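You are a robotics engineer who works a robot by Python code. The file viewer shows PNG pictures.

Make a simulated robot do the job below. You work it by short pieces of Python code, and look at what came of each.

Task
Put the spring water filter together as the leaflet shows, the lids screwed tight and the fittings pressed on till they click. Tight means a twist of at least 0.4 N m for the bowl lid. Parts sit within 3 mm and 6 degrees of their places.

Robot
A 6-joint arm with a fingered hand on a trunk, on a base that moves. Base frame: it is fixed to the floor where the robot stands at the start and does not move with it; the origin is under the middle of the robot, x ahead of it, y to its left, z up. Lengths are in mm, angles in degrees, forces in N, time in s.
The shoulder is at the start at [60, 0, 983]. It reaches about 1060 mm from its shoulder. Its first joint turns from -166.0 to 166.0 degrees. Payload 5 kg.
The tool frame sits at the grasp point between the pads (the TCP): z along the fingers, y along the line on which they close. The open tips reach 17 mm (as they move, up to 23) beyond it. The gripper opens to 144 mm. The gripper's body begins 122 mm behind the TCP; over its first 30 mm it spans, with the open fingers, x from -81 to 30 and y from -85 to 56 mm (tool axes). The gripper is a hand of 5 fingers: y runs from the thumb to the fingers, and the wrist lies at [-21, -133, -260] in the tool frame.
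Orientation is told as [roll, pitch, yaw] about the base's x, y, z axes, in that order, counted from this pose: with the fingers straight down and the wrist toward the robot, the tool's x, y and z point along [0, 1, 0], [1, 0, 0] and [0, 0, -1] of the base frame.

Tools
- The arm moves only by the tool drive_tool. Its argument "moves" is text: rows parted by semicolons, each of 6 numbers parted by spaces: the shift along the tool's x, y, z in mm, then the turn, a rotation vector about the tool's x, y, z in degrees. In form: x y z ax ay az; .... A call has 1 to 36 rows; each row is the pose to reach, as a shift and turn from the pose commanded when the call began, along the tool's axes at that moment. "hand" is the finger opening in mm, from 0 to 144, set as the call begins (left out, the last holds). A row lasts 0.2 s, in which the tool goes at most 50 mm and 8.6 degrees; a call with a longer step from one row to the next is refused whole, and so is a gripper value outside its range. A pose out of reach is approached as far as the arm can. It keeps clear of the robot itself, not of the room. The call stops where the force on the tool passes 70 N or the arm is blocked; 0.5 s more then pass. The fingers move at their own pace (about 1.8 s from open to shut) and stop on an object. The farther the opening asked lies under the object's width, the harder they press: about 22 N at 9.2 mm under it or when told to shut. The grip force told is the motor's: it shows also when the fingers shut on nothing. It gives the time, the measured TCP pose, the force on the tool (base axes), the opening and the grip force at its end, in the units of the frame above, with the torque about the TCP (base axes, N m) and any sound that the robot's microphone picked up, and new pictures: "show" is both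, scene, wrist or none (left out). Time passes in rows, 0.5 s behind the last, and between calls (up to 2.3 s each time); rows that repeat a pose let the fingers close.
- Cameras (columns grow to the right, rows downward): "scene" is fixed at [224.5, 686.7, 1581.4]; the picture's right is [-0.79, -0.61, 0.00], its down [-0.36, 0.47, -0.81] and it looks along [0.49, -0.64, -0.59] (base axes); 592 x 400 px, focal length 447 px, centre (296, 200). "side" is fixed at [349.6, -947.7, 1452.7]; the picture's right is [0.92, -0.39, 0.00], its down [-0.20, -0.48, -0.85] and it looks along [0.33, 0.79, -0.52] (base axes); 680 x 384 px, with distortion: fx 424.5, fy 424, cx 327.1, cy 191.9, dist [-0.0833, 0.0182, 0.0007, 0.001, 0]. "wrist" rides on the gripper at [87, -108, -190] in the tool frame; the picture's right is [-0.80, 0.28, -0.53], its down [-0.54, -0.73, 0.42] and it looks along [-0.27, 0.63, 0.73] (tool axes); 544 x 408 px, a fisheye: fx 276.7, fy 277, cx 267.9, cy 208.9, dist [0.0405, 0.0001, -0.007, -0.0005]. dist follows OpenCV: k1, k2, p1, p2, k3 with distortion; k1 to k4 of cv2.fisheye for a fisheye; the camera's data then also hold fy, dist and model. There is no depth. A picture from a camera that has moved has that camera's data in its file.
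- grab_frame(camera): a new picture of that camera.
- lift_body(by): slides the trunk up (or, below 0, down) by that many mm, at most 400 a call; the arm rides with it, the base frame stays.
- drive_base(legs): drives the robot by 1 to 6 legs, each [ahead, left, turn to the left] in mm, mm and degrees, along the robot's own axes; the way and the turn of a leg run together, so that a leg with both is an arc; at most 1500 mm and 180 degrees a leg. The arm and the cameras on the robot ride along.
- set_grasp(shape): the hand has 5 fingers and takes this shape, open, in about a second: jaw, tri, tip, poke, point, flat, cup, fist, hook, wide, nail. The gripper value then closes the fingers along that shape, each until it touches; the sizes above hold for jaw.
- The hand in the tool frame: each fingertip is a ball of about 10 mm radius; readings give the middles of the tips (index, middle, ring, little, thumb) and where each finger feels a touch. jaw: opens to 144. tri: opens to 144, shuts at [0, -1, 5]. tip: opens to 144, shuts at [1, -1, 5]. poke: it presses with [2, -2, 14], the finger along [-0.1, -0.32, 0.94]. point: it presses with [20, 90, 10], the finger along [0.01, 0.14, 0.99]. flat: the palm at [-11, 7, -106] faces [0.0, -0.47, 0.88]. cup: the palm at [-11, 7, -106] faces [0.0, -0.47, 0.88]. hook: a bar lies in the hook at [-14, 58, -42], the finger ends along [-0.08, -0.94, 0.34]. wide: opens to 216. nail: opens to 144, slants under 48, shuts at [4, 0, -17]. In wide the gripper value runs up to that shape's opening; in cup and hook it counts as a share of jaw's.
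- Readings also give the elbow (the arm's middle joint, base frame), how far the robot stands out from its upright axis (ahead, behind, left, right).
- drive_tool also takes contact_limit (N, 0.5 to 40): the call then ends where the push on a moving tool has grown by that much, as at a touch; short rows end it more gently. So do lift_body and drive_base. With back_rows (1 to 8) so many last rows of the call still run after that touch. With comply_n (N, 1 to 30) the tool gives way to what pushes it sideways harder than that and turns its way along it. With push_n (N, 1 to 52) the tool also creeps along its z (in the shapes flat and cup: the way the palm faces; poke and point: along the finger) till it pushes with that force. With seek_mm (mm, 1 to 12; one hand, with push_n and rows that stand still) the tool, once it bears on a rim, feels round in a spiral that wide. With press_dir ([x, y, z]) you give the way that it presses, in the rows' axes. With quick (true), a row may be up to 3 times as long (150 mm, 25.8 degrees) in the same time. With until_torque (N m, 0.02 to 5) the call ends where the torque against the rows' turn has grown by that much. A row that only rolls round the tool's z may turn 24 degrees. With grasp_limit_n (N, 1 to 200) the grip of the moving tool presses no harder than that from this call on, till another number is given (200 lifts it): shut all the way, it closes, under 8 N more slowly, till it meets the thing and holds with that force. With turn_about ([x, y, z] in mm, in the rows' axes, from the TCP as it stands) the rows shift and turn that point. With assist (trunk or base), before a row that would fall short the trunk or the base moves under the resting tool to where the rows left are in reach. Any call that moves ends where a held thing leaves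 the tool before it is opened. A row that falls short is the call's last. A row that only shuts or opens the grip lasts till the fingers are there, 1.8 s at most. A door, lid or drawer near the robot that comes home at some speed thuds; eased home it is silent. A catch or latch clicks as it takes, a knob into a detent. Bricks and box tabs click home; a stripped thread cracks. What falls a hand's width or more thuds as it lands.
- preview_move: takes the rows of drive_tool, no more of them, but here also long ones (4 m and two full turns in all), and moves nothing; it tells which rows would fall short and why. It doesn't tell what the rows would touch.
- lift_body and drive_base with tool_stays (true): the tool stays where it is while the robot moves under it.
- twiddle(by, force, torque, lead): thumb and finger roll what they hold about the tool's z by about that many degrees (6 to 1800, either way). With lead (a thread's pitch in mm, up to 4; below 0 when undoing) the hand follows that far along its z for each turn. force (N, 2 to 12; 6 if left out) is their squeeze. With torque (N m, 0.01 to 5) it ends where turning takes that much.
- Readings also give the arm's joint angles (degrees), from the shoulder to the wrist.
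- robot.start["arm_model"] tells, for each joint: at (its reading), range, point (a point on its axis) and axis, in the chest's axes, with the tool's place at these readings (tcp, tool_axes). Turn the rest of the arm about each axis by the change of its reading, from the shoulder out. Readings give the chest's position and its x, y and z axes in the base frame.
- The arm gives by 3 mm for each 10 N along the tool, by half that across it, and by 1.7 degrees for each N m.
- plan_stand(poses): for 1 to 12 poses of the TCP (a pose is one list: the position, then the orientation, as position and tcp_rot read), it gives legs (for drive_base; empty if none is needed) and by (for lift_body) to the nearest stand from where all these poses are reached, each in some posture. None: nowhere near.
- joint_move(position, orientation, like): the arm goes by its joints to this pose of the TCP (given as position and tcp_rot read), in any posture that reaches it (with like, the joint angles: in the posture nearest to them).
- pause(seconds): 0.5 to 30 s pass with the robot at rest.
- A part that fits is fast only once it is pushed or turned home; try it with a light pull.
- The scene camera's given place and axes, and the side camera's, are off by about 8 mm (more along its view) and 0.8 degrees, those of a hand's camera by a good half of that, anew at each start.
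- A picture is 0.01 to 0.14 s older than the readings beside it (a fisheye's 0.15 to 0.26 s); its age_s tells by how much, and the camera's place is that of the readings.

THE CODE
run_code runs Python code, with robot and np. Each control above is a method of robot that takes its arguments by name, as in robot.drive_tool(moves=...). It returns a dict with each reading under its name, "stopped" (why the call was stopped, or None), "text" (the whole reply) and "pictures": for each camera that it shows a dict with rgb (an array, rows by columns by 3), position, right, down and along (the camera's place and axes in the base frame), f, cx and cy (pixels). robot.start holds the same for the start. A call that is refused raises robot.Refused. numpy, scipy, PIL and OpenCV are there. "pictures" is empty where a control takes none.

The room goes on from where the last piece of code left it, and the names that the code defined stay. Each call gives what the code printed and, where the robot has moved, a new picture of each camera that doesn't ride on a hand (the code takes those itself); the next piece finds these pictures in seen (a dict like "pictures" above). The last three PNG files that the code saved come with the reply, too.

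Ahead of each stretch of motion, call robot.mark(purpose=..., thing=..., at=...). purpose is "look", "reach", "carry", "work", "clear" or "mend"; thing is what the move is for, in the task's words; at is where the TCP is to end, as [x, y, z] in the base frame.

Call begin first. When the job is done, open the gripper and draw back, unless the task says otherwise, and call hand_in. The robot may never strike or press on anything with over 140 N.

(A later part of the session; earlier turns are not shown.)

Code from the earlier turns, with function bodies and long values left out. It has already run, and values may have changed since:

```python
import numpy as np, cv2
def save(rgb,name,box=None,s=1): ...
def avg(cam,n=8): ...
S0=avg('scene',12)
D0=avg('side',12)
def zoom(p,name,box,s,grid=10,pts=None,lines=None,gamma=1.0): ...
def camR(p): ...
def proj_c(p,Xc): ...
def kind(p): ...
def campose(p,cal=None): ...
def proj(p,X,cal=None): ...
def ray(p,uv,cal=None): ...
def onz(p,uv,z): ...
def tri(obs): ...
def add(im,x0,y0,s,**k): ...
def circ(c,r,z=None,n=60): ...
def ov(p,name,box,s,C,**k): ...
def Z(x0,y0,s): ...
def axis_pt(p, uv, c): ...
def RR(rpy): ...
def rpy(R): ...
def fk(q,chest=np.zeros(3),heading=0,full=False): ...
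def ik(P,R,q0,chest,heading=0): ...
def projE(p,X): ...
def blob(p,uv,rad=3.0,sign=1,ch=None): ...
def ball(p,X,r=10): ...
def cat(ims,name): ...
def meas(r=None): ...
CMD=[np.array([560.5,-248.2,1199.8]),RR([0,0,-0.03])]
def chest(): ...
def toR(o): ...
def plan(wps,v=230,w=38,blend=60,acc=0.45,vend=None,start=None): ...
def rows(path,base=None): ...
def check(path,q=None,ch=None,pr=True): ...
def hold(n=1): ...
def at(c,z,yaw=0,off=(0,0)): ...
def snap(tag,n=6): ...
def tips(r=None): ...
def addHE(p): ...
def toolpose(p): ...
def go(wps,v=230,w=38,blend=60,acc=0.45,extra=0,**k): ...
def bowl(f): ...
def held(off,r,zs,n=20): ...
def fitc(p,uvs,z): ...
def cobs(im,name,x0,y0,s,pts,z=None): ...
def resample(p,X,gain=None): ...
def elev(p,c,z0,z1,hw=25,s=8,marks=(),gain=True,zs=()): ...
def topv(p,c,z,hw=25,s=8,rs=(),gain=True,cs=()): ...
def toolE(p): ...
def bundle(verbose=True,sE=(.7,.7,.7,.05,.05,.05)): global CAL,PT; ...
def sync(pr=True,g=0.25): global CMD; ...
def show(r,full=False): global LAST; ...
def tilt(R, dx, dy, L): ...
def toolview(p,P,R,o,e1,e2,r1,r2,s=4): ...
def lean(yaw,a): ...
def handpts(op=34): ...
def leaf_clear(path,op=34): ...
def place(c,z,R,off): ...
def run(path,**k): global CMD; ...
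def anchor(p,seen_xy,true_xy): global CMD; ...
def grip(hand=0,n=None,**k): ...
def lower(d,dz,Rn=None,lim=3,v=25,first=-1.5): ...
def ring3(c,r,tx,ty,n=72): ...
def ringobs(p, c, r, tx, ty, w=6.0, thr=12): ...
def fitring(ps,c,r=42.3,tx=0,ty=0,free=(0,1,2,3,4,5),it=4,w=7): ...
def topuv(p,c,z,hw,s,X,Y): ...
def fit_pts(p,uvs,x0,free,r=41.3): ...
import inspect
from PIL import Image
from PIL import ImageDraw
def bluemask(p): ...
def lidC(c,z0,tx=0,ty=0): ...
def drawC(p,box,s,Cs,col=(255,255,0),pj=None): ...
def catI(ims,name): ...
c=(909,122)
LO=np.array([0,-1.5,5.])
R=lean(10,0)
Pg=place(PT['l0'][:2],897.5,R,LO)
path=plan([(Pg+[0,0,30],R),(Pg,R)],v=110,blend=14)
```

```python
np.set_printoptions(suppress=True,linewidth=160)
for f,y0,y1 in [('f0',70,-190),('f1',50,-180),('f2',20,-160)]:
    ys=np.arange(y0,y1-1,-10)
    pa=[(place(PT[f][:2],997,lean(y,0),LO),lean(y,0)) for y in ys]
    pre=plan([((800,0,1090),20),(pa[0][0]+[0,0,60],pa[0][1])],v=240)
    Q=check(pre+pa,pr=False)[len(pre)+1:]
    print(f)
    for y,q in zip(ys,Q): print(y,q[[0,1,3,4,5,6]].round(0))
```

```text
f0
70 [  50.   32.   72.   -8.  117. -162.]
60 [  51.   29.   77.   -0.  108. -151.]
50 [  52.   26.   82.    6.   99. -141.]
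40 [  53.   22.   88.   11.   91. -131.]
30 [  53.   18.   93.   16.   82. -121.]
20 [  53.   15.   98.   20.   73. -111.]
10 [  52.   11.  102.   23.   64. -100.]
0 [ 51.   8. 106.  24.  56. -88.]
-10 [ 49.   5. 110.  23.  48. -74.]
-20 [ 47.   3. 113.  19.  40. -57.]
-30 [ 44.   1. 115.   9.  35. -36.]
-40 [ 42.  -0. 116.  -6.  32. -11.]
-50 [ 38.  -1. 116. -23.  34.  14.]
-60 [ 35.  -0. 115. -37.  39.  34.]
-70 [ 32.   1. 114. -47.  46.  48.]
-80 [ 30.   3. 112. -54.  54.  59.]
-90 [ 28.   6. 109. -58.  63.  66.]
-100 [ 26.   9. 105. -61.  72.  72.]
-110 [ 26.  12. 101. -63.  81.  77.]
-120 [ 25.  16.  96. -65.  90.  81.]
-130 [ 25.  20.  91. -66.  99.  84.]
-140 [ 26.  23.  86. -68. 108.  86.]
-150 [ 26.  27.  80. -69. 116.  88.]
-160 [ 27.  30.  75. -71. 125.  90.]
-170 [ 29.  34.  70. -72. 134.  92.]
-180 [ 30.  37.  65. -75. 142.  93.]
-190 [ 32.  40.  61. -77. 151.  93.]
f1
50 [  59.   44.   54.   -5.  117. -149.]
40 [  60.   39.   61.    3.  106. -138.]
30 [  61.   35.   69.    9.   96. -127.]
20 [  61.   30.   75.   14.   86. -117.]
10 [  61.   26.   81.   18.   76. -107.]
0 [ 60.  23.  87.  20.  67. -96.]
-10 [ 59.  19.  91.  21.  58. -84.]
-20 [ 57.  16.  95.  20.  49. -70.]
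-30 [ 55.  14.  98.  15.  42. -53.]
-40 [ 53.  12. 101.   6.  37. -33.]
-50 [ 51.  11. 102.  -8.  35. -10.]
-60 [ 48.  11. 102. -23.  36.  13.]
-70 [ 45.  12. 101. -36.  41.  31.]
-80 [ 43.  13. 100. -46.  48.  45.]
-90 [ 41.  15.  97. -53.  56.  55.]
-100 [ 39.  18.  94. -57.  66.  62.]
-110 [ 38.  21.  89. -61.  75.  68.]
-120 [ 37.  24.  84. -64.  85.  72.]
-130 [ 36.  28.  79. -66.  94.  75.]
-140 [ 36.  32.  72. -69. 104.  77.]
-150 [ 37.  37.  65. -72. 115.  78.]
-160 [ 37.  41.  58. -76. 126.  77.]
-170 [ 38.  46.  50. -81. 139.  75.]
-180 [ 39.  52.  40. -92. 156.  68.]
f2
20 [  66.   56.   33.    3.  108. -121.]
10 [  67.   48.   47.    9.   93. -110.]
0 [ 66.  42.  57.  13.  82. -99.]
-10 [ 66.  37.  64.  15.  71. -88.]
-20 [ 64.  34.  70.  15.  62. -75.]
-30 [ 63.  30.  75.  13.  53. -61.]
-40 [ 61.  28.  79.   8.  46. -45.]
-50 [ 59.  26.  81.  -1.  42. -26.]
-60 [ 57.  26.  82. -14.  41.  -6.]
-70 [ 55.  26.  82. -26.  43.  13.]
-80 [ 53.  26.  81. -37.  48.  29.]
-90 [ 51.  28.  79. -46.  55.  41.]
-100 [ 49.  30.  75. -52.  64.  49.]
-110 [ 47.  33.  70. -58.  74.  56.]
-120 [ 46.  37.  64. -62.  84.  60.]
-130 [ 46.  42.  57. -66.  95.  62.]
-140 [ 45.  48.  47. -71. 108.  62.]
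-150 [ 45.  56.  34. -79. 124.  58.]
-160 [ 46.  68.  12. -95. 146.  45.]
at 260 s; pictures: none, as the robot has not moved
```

```python
R=lean(10,0)
Pg=place(PT['l0'][:2],902,R,LO)
robot.mark(purpose='reach',thing='first lid',at=Pg.round(0).tolist())
r=go([(Pg+[0,0,32],R),(Pg,R)],v=100,blend=10)
snap(53,4)
catI([drawC(S53,(175,185,255,255),10,lidC(PT['l0'],854.8)),drawC(D53,(335,120,400,180),12,lidC(PT['l0'],854.8))],'a.png')
drawC(W53,(180,150,380,380),4,lidC(PT['l0'],854.8)).save('c.png')
```

```text
ok | t=261.6 position=[909.7, 122.9, 902.4] tcp_rot=[0.0, 0.2, 10.0] contact_f=[0.3, -0.4, 1.1] wrist_tor=[-0.02, -0.04, 0.0] opening=105.2 grip_forc=0.0 {}
    cmd [910.5 122.3 902. ] [ 0.  0. 10.] | cam-cmd [ 0.1 -0.8  0.8] [ 0.05  0.14 -0.07] read-cmd [-0.8  0.6  0.4]
at 262 s; pictures: scene, side, a.png, c.png
```

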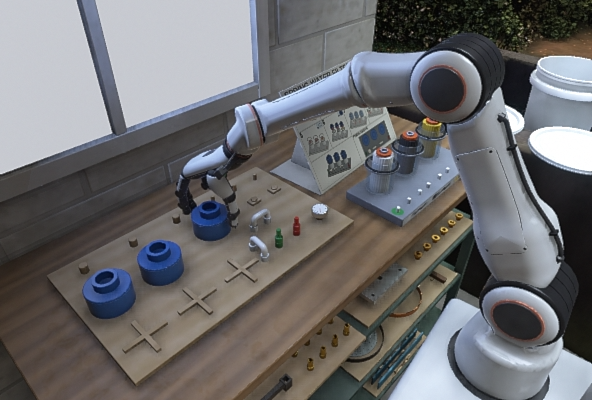

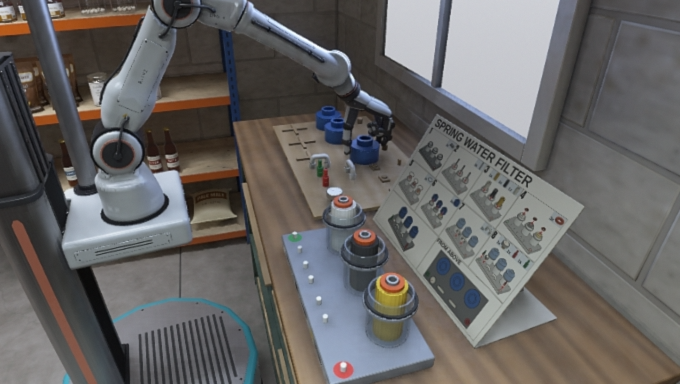

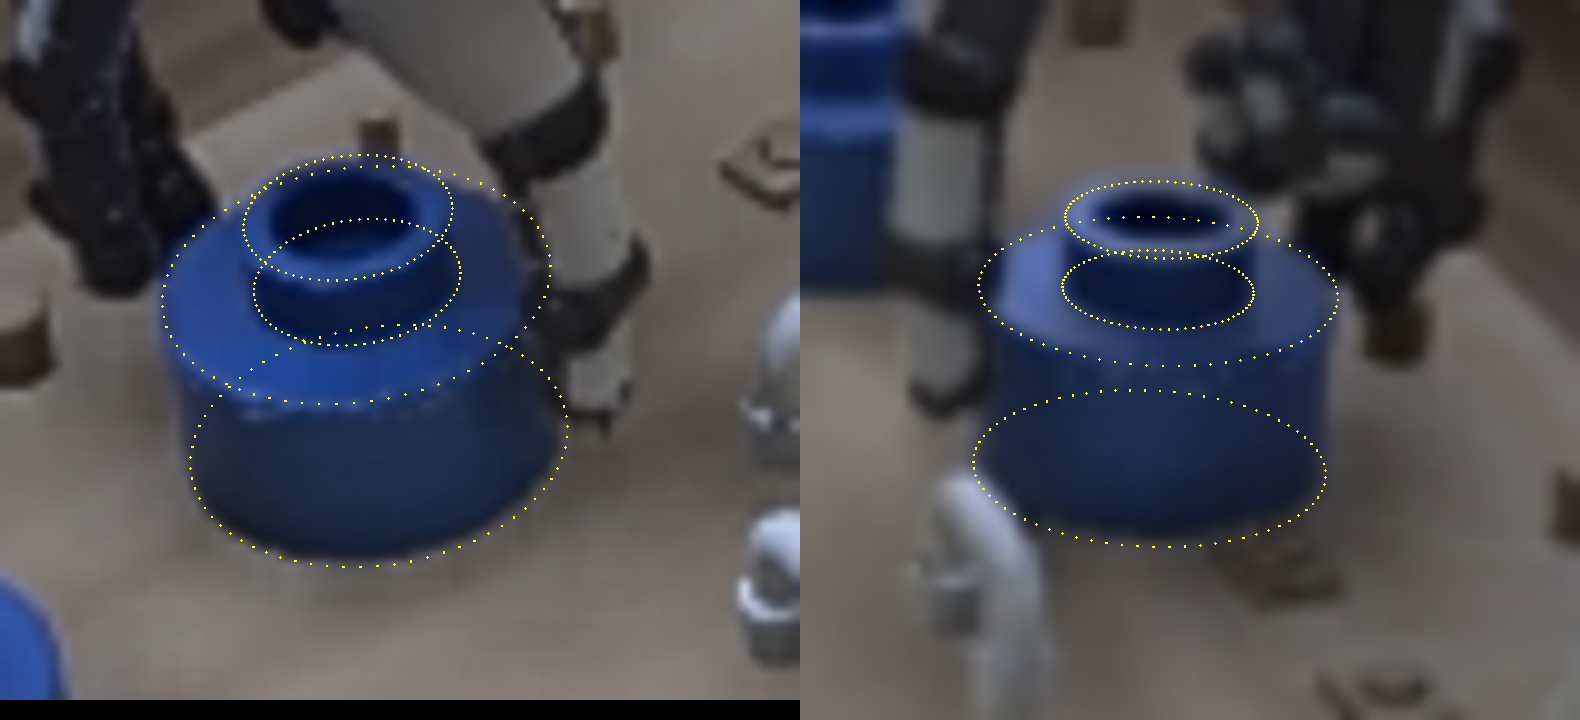

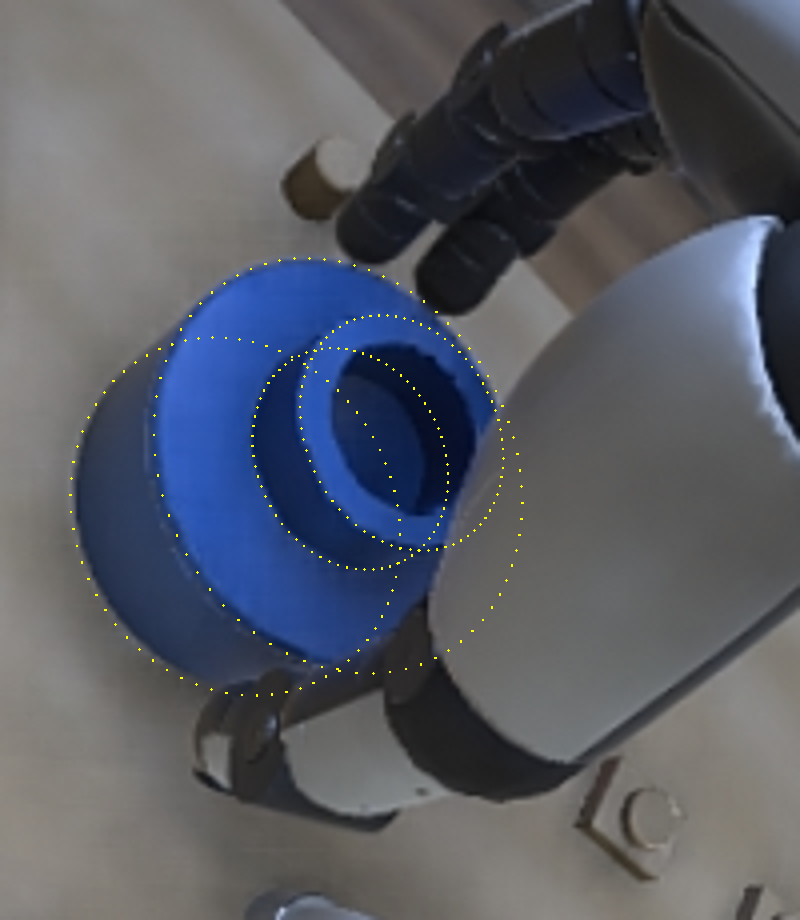

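```python
def tipsW(r=None,P=None,R=None):
    r=r or LAST
    if P is None: P,R=meas(r)
    return [P+R@np.array(t) for t in r['fingertips']]
def ballC(p,X,rad=8.5):
    c=np.array(campose(p)[0]) if False else np.array(p['position'])
    d=X-c; d/=np.linalg.norm(d); a=np.cross(d,[0,0,1]); a/=np.linalg.norm(a); b=np.cross(d,a)
    t=np.linspace(0,2*np.pi,30)[:,None]
    return X+rad*(np.cos(t)*a+np.sin(t)*b)
def drawG(p,box,s,Cs,gamma=0.6,col=(255,255,0)):
    q=dict(p); q['f32']=255*(np.clip(np.asarray(p.get('f32',p['rgb']),float),0,255)/255)**gamma
    return drawC(q,box,s,Cs,col)
T=tipsW(); print(np.round(T,1), LAST['fingertips'])
B=lambda p:[ballC(p,T[i]) for i in (0,1,4)]
catI([drawG(S53,(165,175,255,255),10,B(S53)),drawG(D53,(335,110,405,180),12,B(D53))],'a.png')
drawG(W53,(180,150,380,380),4,B(W53)).save('c.png')
```

```text
[[969.3 146.9 896.3]
 [973.3 121.2 896.5]
 [906.   86.6 980.8]
 [906.6  69.5 990.4]
 [845.3 112.4 899. ]] [[13.3, 62.9, 5.9], [-12.7, 62.4, 5.7], [-35.1, -10.2, -78.4], [-52.1, -12.6, -88.0], [0.8, -65.2, 3.6]]
at 262 s; pictures: a.png, c.png
```

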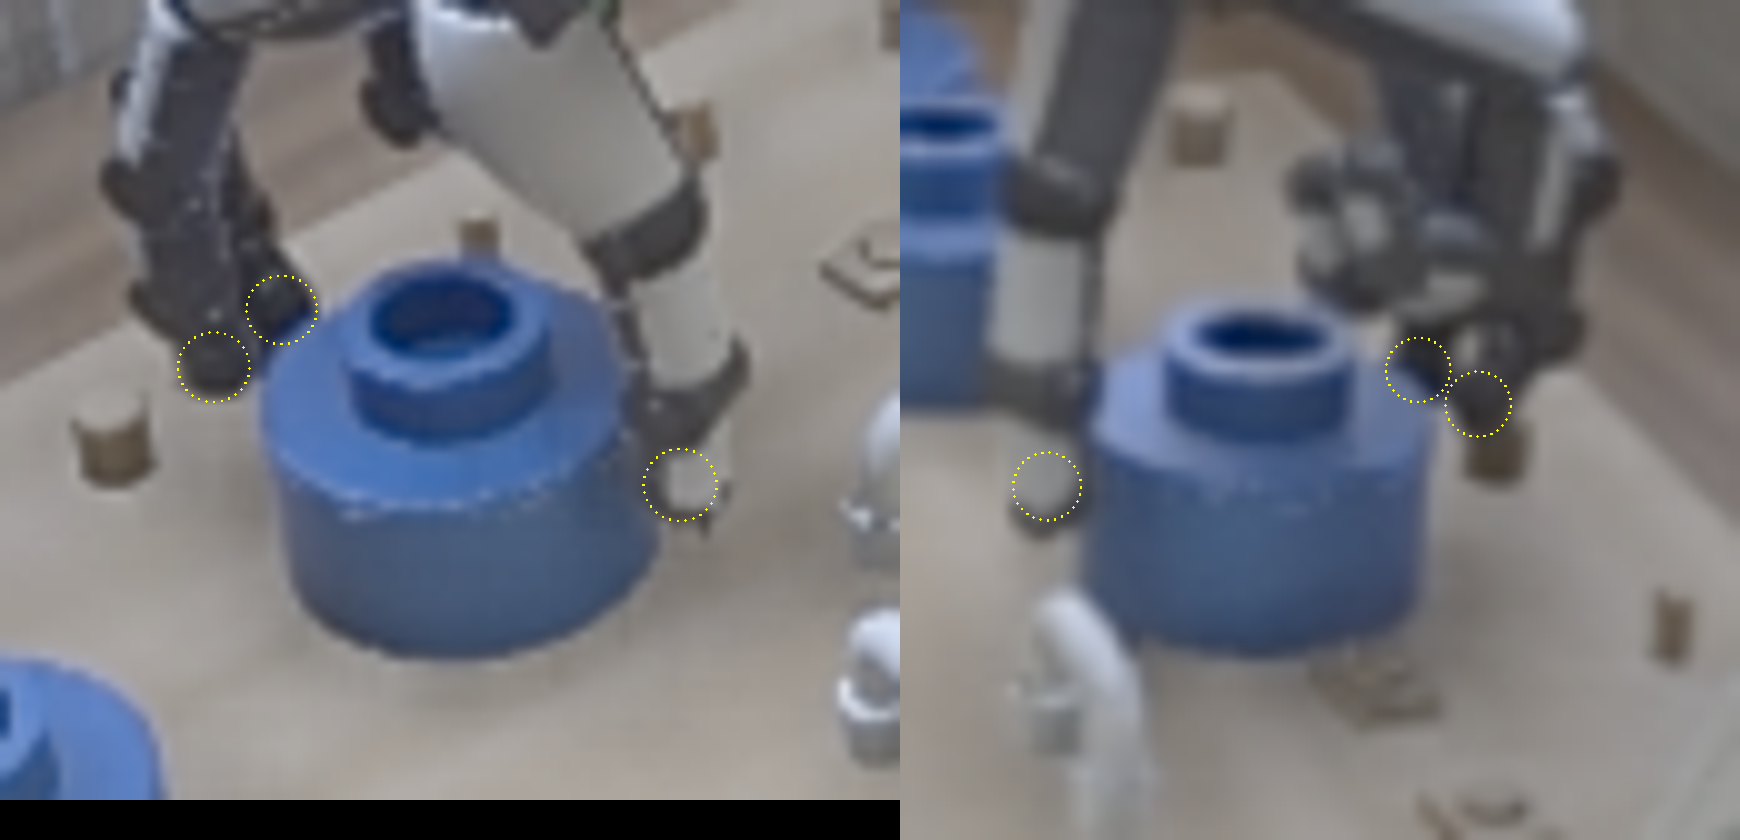

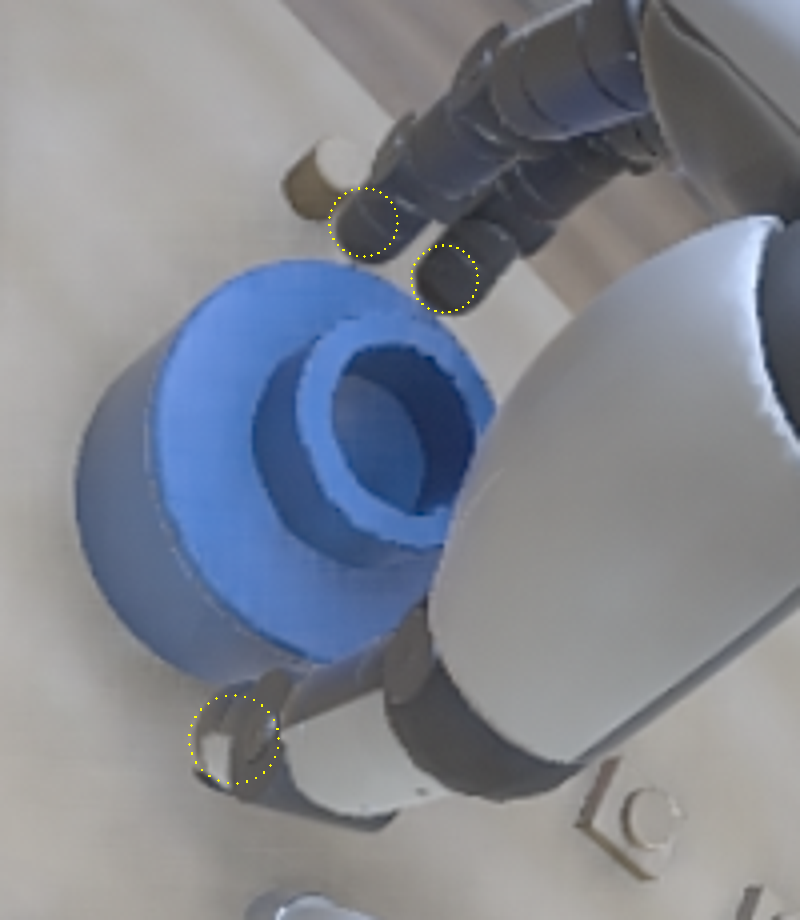

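```python
r=grip(0,n=4,grasp_limit_n=200)
def lidfit(r,rad=None):
    t=np.array(r['fingertips'])[[0,1,4],:2]
    A=np.c_[2*t,np.ones(3)]; s=np.linalg.solve(A,(t**2).sum(1)); c=s[:2]
    return c,np.sqrt(s[2]+c@c)
print(lidfit(r))
snap(54,4)
catI([drawC(S54,(175,185,255,255),10,lidC(PT['l0'],854.8)),drawC(D54,(335,120,400,180),12,lidC(PT['l0'],854.8))],'a.png')
drawC(W54,(180,150,380,380),4,lidC(PT['l0'],854.8)).save('c.png')
```

```text
ok | t=263.5 position=[910.1, 122.5, 902.4] tcp_rot=[0.0, 0.2, 10.0] contact_f=[1.1, -0.7, -0.1] wrist_tor=[0.0, 0.03, -0.01] opening=82.8 grip_forc=22.4 {'mean force': [-0.03, -0.26, 0.18], 'touch': [[11.5, 46.0, 4.6], [-10.7, 46.1, 5.3], None, None, [-0.4, -44.6, 3.9]]}
    tips [[12.4, 52.8, 6.4], [-13.3, 52.0, 4.2], [-35.6, -8.4, -89.9], [-52.1, -9.0, -96.7], [-0.1, -53.3, 3.6]]
(array([1.17, 0.34]), np.float64(53.65168283278569))
at 264 s; pictures: scene, side, a.png, c.png
```

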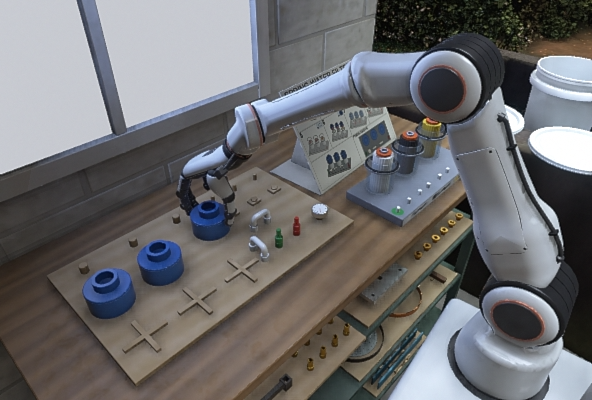

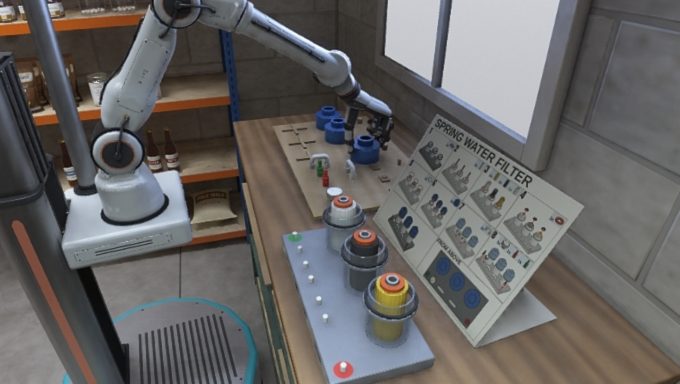

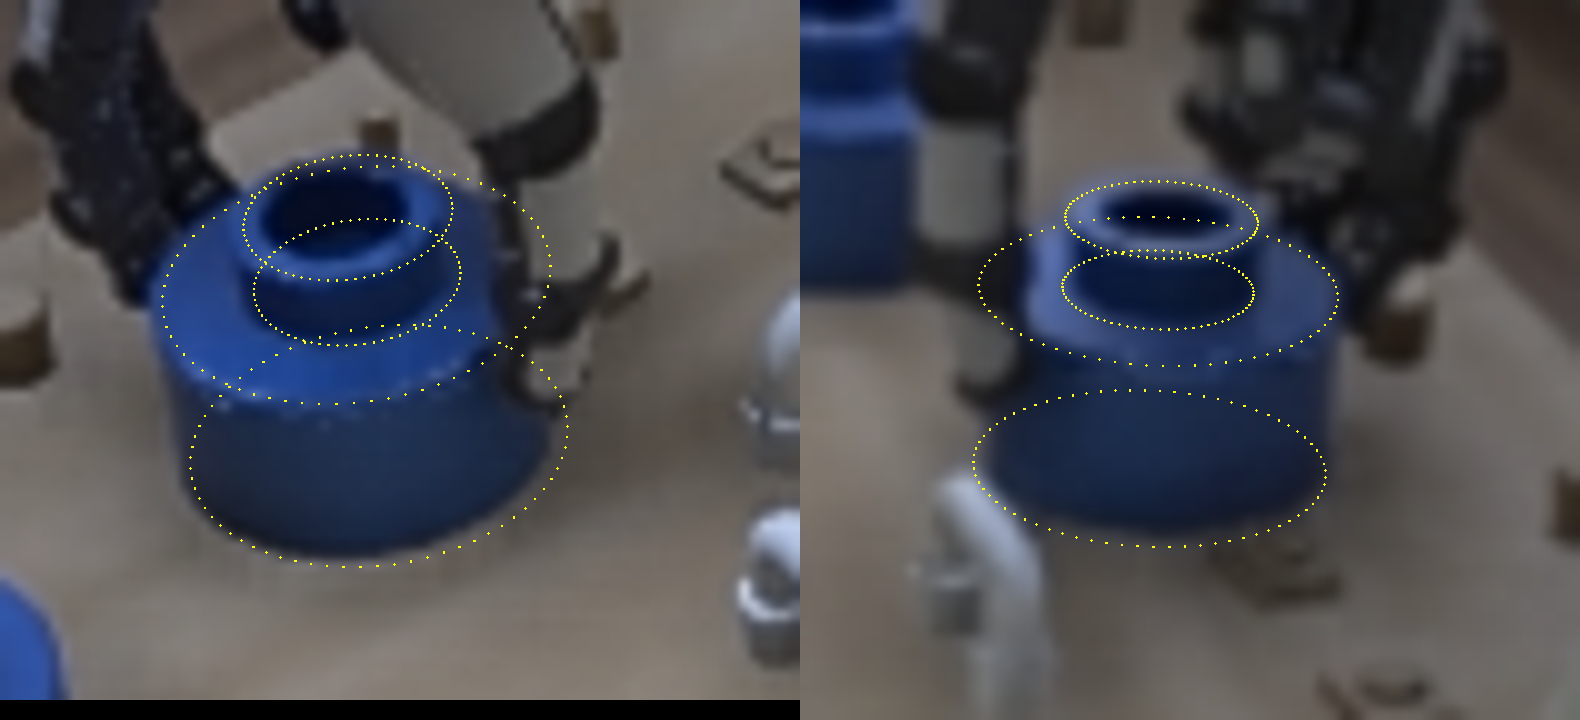

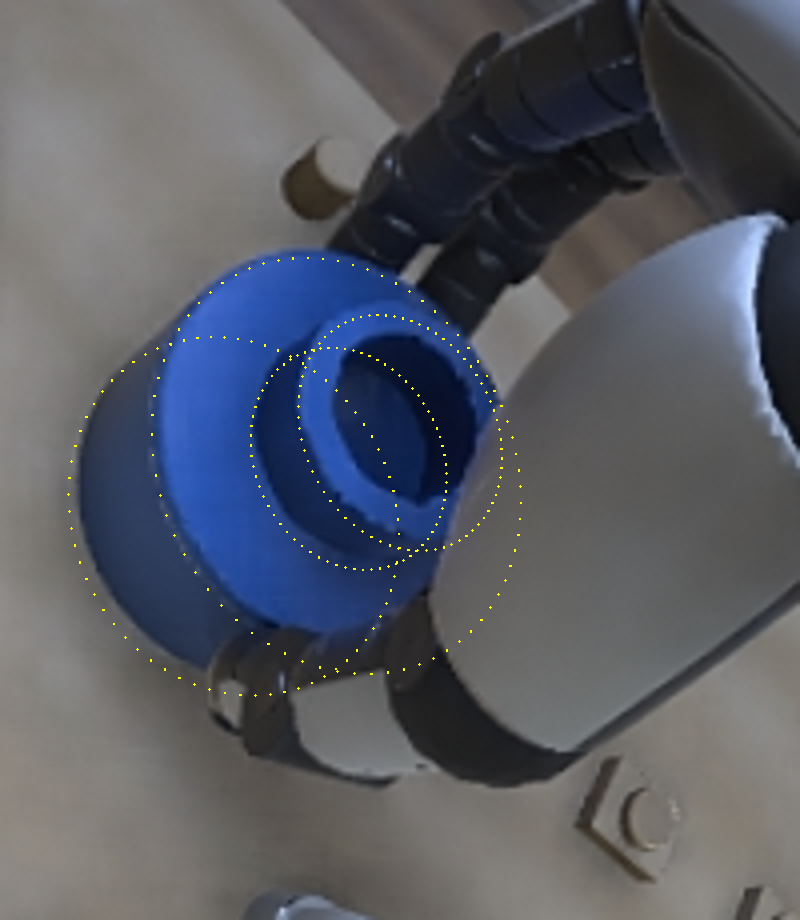

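```python
LO=np.array([0.5,1.2,5.])
R=lean(60,0)
Ph=place(PT['f0'][:2],1017,R,LO)
P0=CMD[0].copy()
wps=[(P0+[0,0,85],lean(12,0),45),((730,-120,1075),None,90),(Ph+[0,0,62],R,35),(Ph,R)]
path=plan(wps,v=220)
check(path); print(leaf_clear(path,85))
for p,Rr in path: print(p.round(0),rpy(Rr).round(0))
```

```text
rows 16 err 0.0 maxstep [ 5.  5.  0.  7.  6.  9. 14.] min q5 26 min q3 71 end [  51.   29.    0.   75.   -2.  111. -151.]
[222. 223. 216. 191. 165. 142. 125. 117. 120. 131. 135. 145. 161. 163. 149. 144.]
[910. 122. 912.] [ 0.  0. 10.]
[910. 122. 941.] [ 0.  0. 11.]
[903. 112. 981.] [ 0.  0. 12.]
[ 881.   82. 1002.] [ 0.  0. 17.]
[ 856.   49. 1014.] [ 0.  0. 21.]
[ 831.   15. 1026.] [ 0.  0. 26.]
[ 806.  -18. 1038.] [ 0.  0. 30.]
[ 781.  -52. 1050.] [ 0.  0. 35.]
[ 757.  -86. 1061.] [ 0.  0. 39.]
[ 734. -122. 1069.] [ 0.  0. 44.]
[ 713. -160. 1075.] [ 0.  0. 48.]
[ 695. -199. 1077.] [ 0.  0. 53.]
[ 677. -239. 1078.] [ 0.  0. 57.]
[ 664. -268. 1056.] [ 0.  0. 60.]
[ 663. -269. 1027.] [ 0.  0. 60.]
[ 663. -269. 1017.] [ 0.  0. 60.]
at 264 s; pictures: none, as the robot has not moved
```

```python
robot.mark(purpose='carry',thing='first lid',at=[663,-269,1002])
r=go(wps,v=210)
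snap(55,6)
def lidT(P,R,off=None,zb=47.6):
    off=LO if off is None else off
    C=[]
    for rr,z in [(46,0),(46,50.7),(24.5,50.7),(24.5,70.2)]:
        t=np.linspace(0,2*np.pi,72,endpoint=False)
        L=np.c_[off[0]+rr*np.cos(t),off[1]+rr*np.sin(t),np.full(72,zb-z)]
        C.append(P+L@R.T)
    return C
P,Rm=meas()
Cs=lidT(P,Rm); f=PT['f0']
Cb=[np.array(circ(f[:2],46,942.9,n=72))]
uv=proj(S55,np.array([f[0],f[1],975.]))[0].astype(int); uv2=proj(D55,np.array([f[0],f[1],975.]))[0].astype(int)
catI([drawC(S55,(uv[0]-35,uv[1]-40,uv[0]+35,uv[1]+40),11,Cs+Cb),drawC(D55,(uv2[0]-42,uv2[1]-48,uv2[0]+42,uv2[1]+48),9,Cs+Cb)],'a.png')
Pw,Rw=toolpose(W55)
catI([drawC(W54,(170,190,340,370),5,lidT(*toolpose(W54))),drawC(W55,(170,190,340,370),5,lidT(Pw,Rw)+Cb)],'c.png')
```

```text
ok | t=267.4 position=[663.0, -271.1, 1017.1] tcp_rot=[0.1, -0.1, 59.9] contact_f=[0.2, 0.7, -1.4] wrist_tor=[-0.01, -0.02, -0.01] opening=82.2 grip_forc=21.9 {'touch': [[10.7, 44.8, 4.6], [-11.7, 45.1, 5.9], None, None, [-0.1, -44.2, 4.3]]}
    cmd [ 663.4 -269.5 1017. ] [ 0.  0. 60.] | cam-cmd [ 0.2 -2.7  0.2] [ 0.14  0.07 -0.06] read-cmd [-0.4 -1.6  0.1]
at 267 s; pictures: scene, side, a.png, c.png
```

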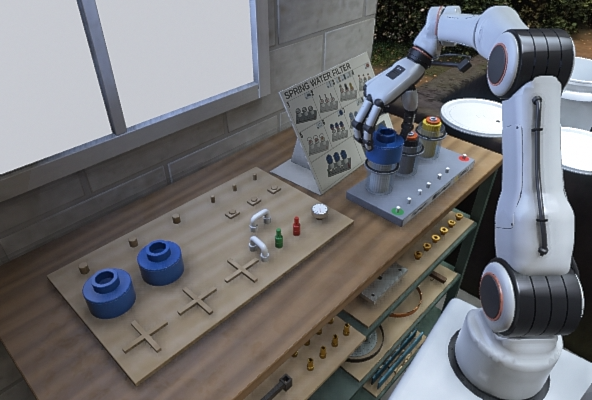

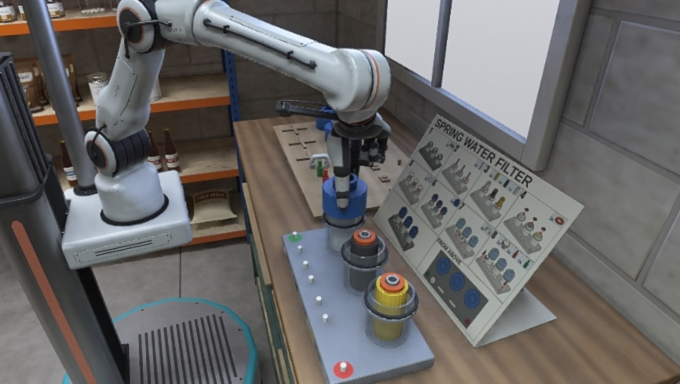

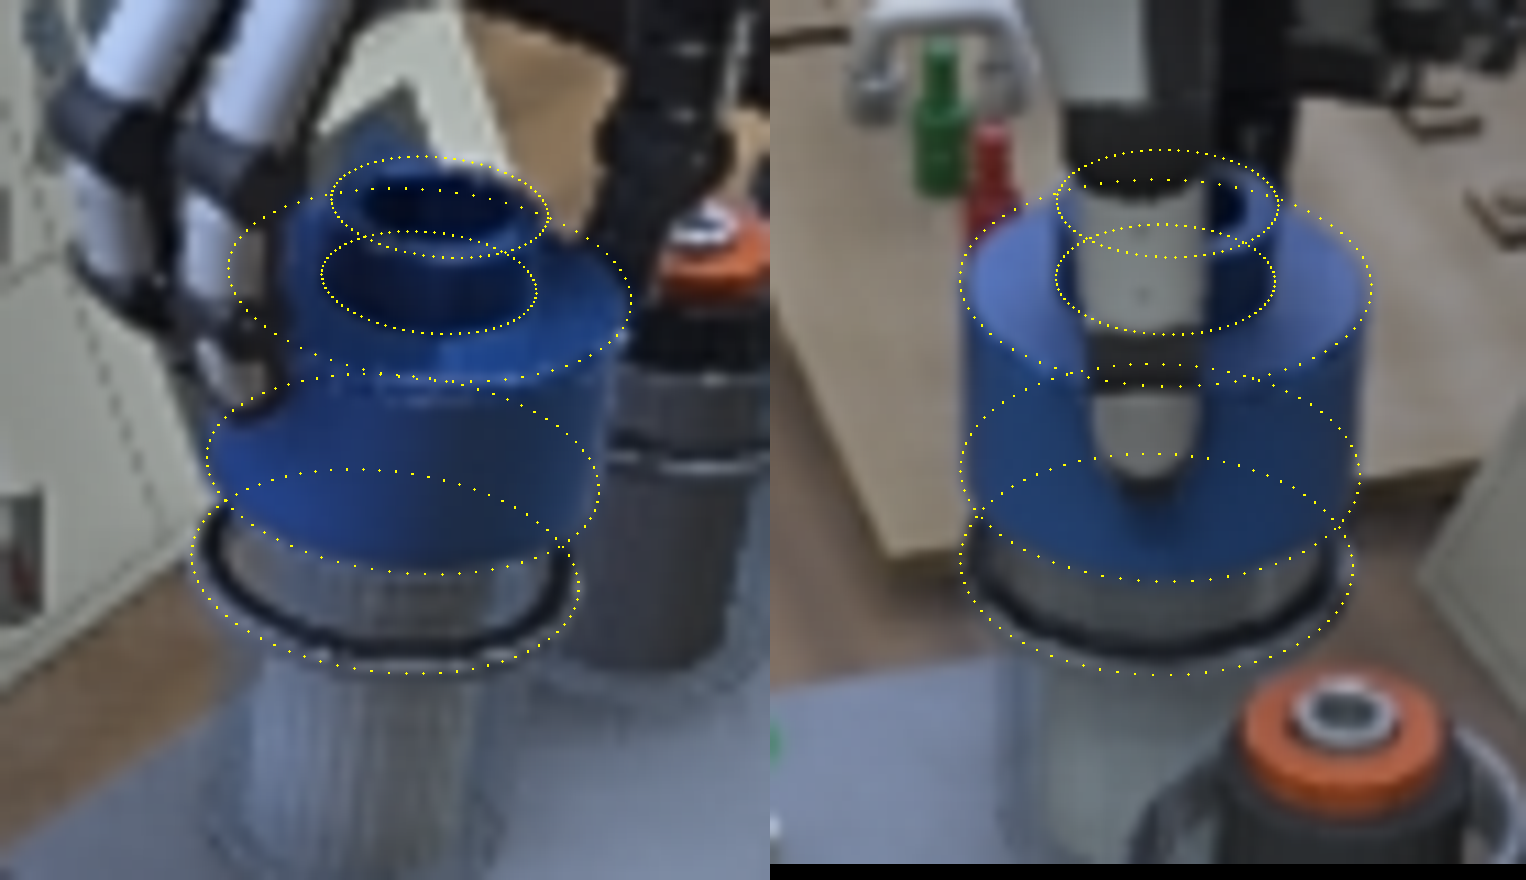

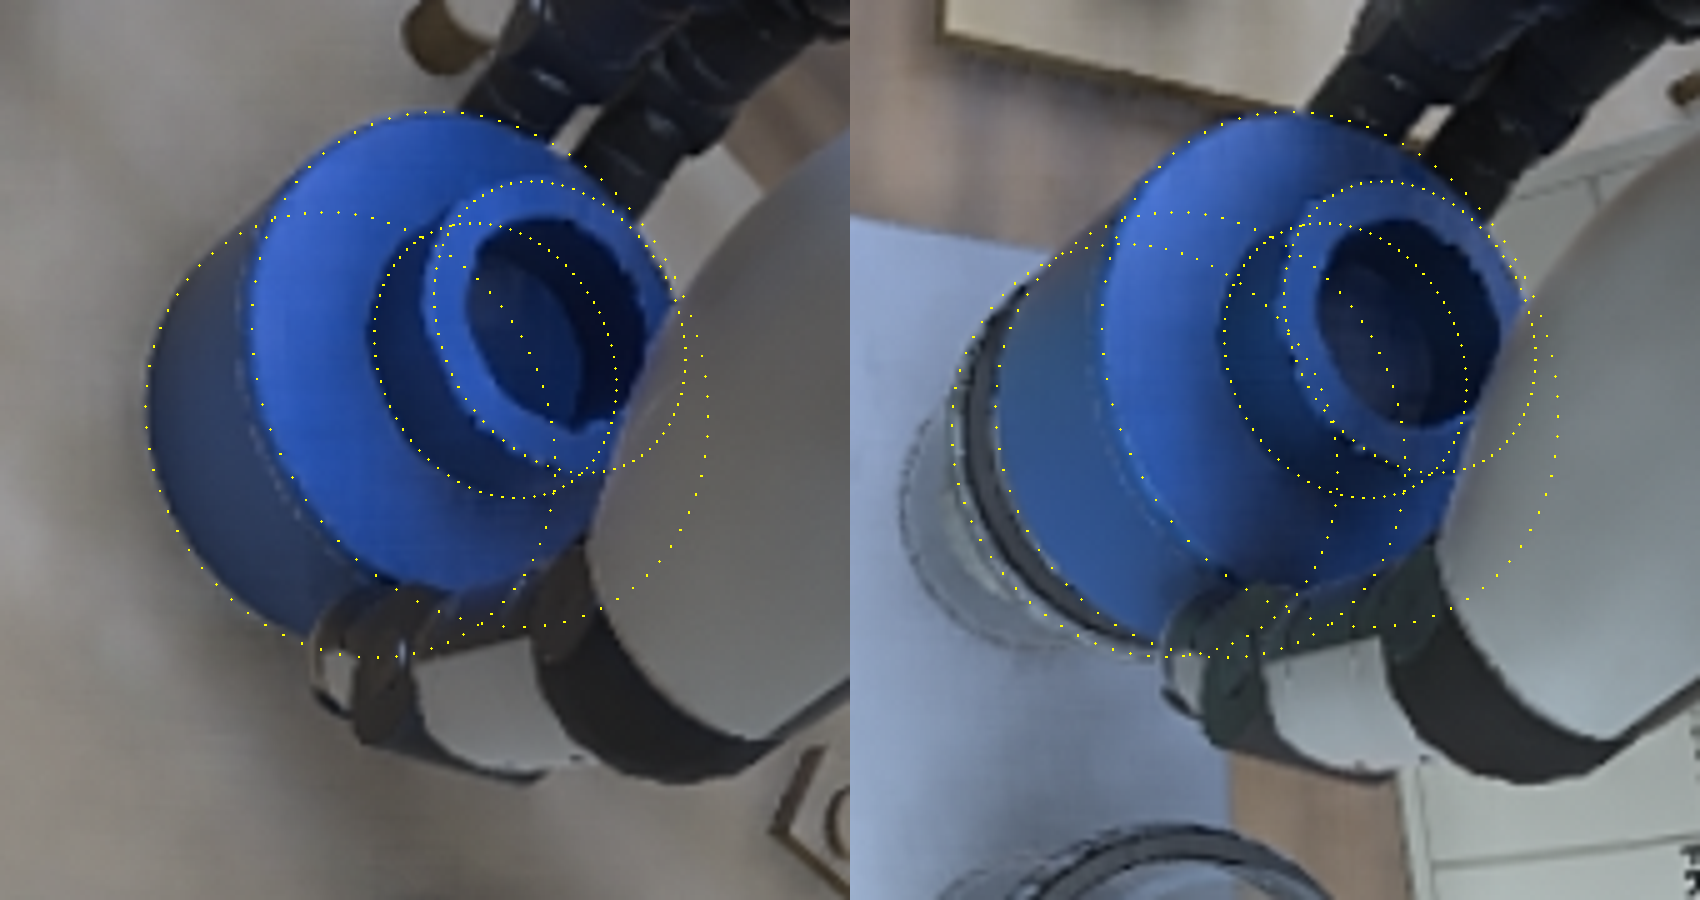

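```python
f=PT['f0']
catI([elev(S55,f[:2],925,1045,hw=60,s=7,marks=(-46,46)),elev(D55,f[:2],925,1045,hw=60,s=7,marks=(-46,46))],'a.png')
catI([topv(W55,PT[k][:2],881.7,hw=16,s=12,rs=(5,)) for k in ('s0','s1','s2','s3')],'b.png')
catI([topv(W55,f[:2],946,hw=60,s=7,rs=(42.3,46)),topv(W55,PT['f1'][:2],946,hw=60,s=7,rs=(42.3,46))],'c.png')
```

```text
at 267 s; pictures: a.png, b.png, c.png
```

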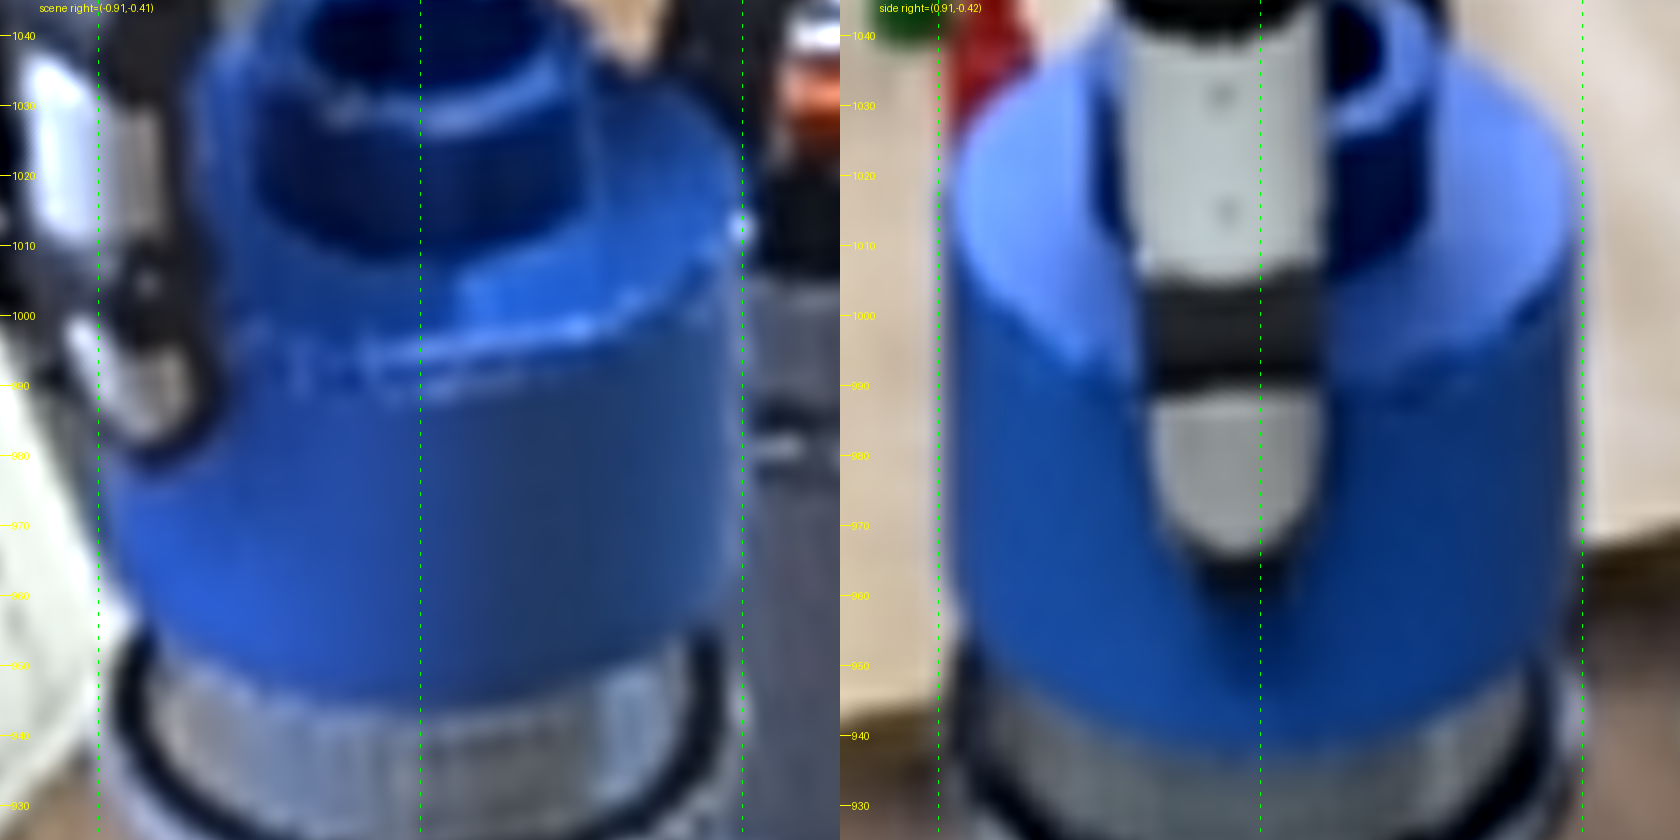

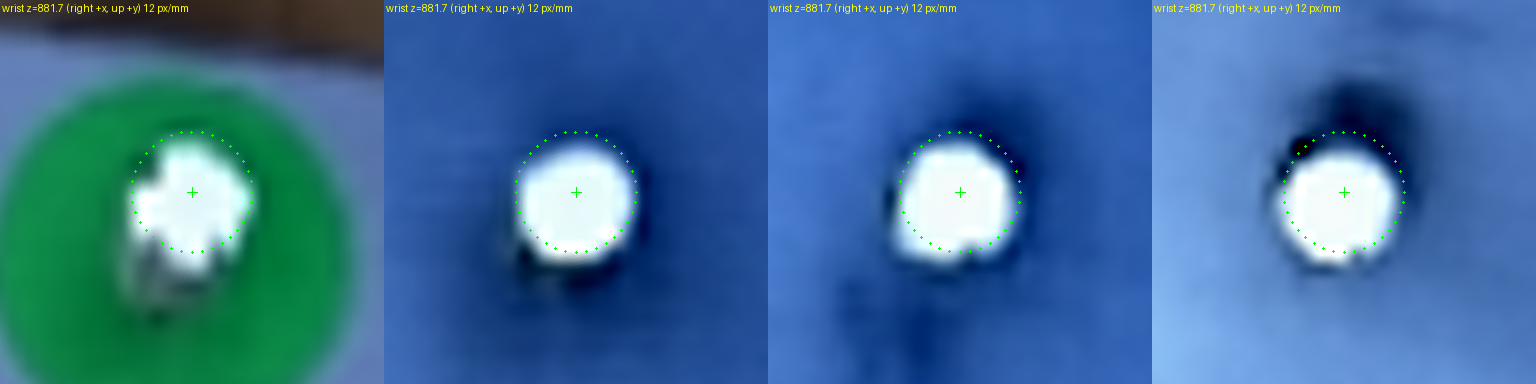

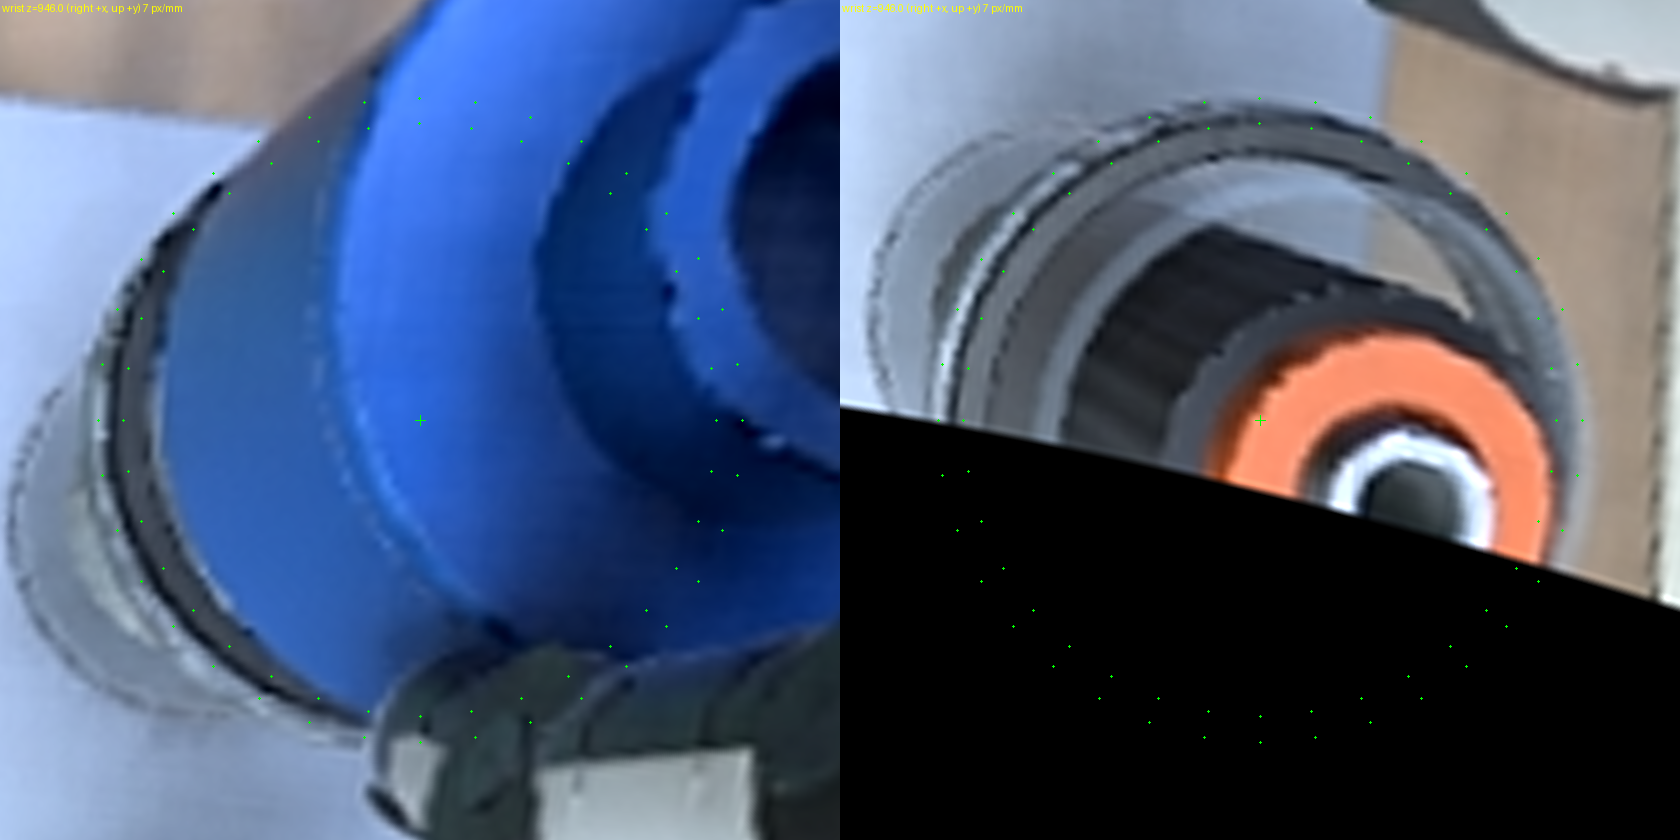

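```python
r=lower((0,1.5),-22,Rn=lean(60,0),lim=4,v=20)
snap(56,6)
f=PT['f0']
catI([elev(S56,f[:2],905,1025,hw=60,s=7,marks=(-46,46)),elev(D56,f[:2],905,1025,hw=60,s=7,marks=(-46,46))],'a.png')
catI([drawC(W55,(170,190,340,370),5,lidT(*toolpose(W55))),drawC(W56,(170,190,340,370),5,lidT(*toolpose(W56))+Cb)],'c.png')
```

```text
STOP stopped in row 6: the force on the tool changed by as much as was asked; the commanded pose now lies on the row's line, as far along as the tool got | t=269.1 position=[664.1, -269.7, 1005.5] tcp_rot=[0.1, 0.1, 60.1] contact_f=[0.9, -0.8, 0.7] wrist_tor=[-0.08, 0.08, 0.01] opening=82.1 grip_forc=22.1 {'touch': [[10.5, 45.9, 5.3], [-11.2, 45.3, 5.8], None, None, [0.3, -45.1, 3.6]], 'stopped in row 6': "the force on the tool changed by as much as was asked; the commanded pose now lies on the row's line, as far along as the tool got"}
    cmd [ 663.3 -268.5 1005.5] [ 0.  0. 60.] | cam-cmd [ 0.2 -1.7  0.3] [-0.12  0.13 -0.1 ] read-cmd [ 0.8 -1.2  0. ]
at 269 s; pictures: scene, side, a.png, c.png
```

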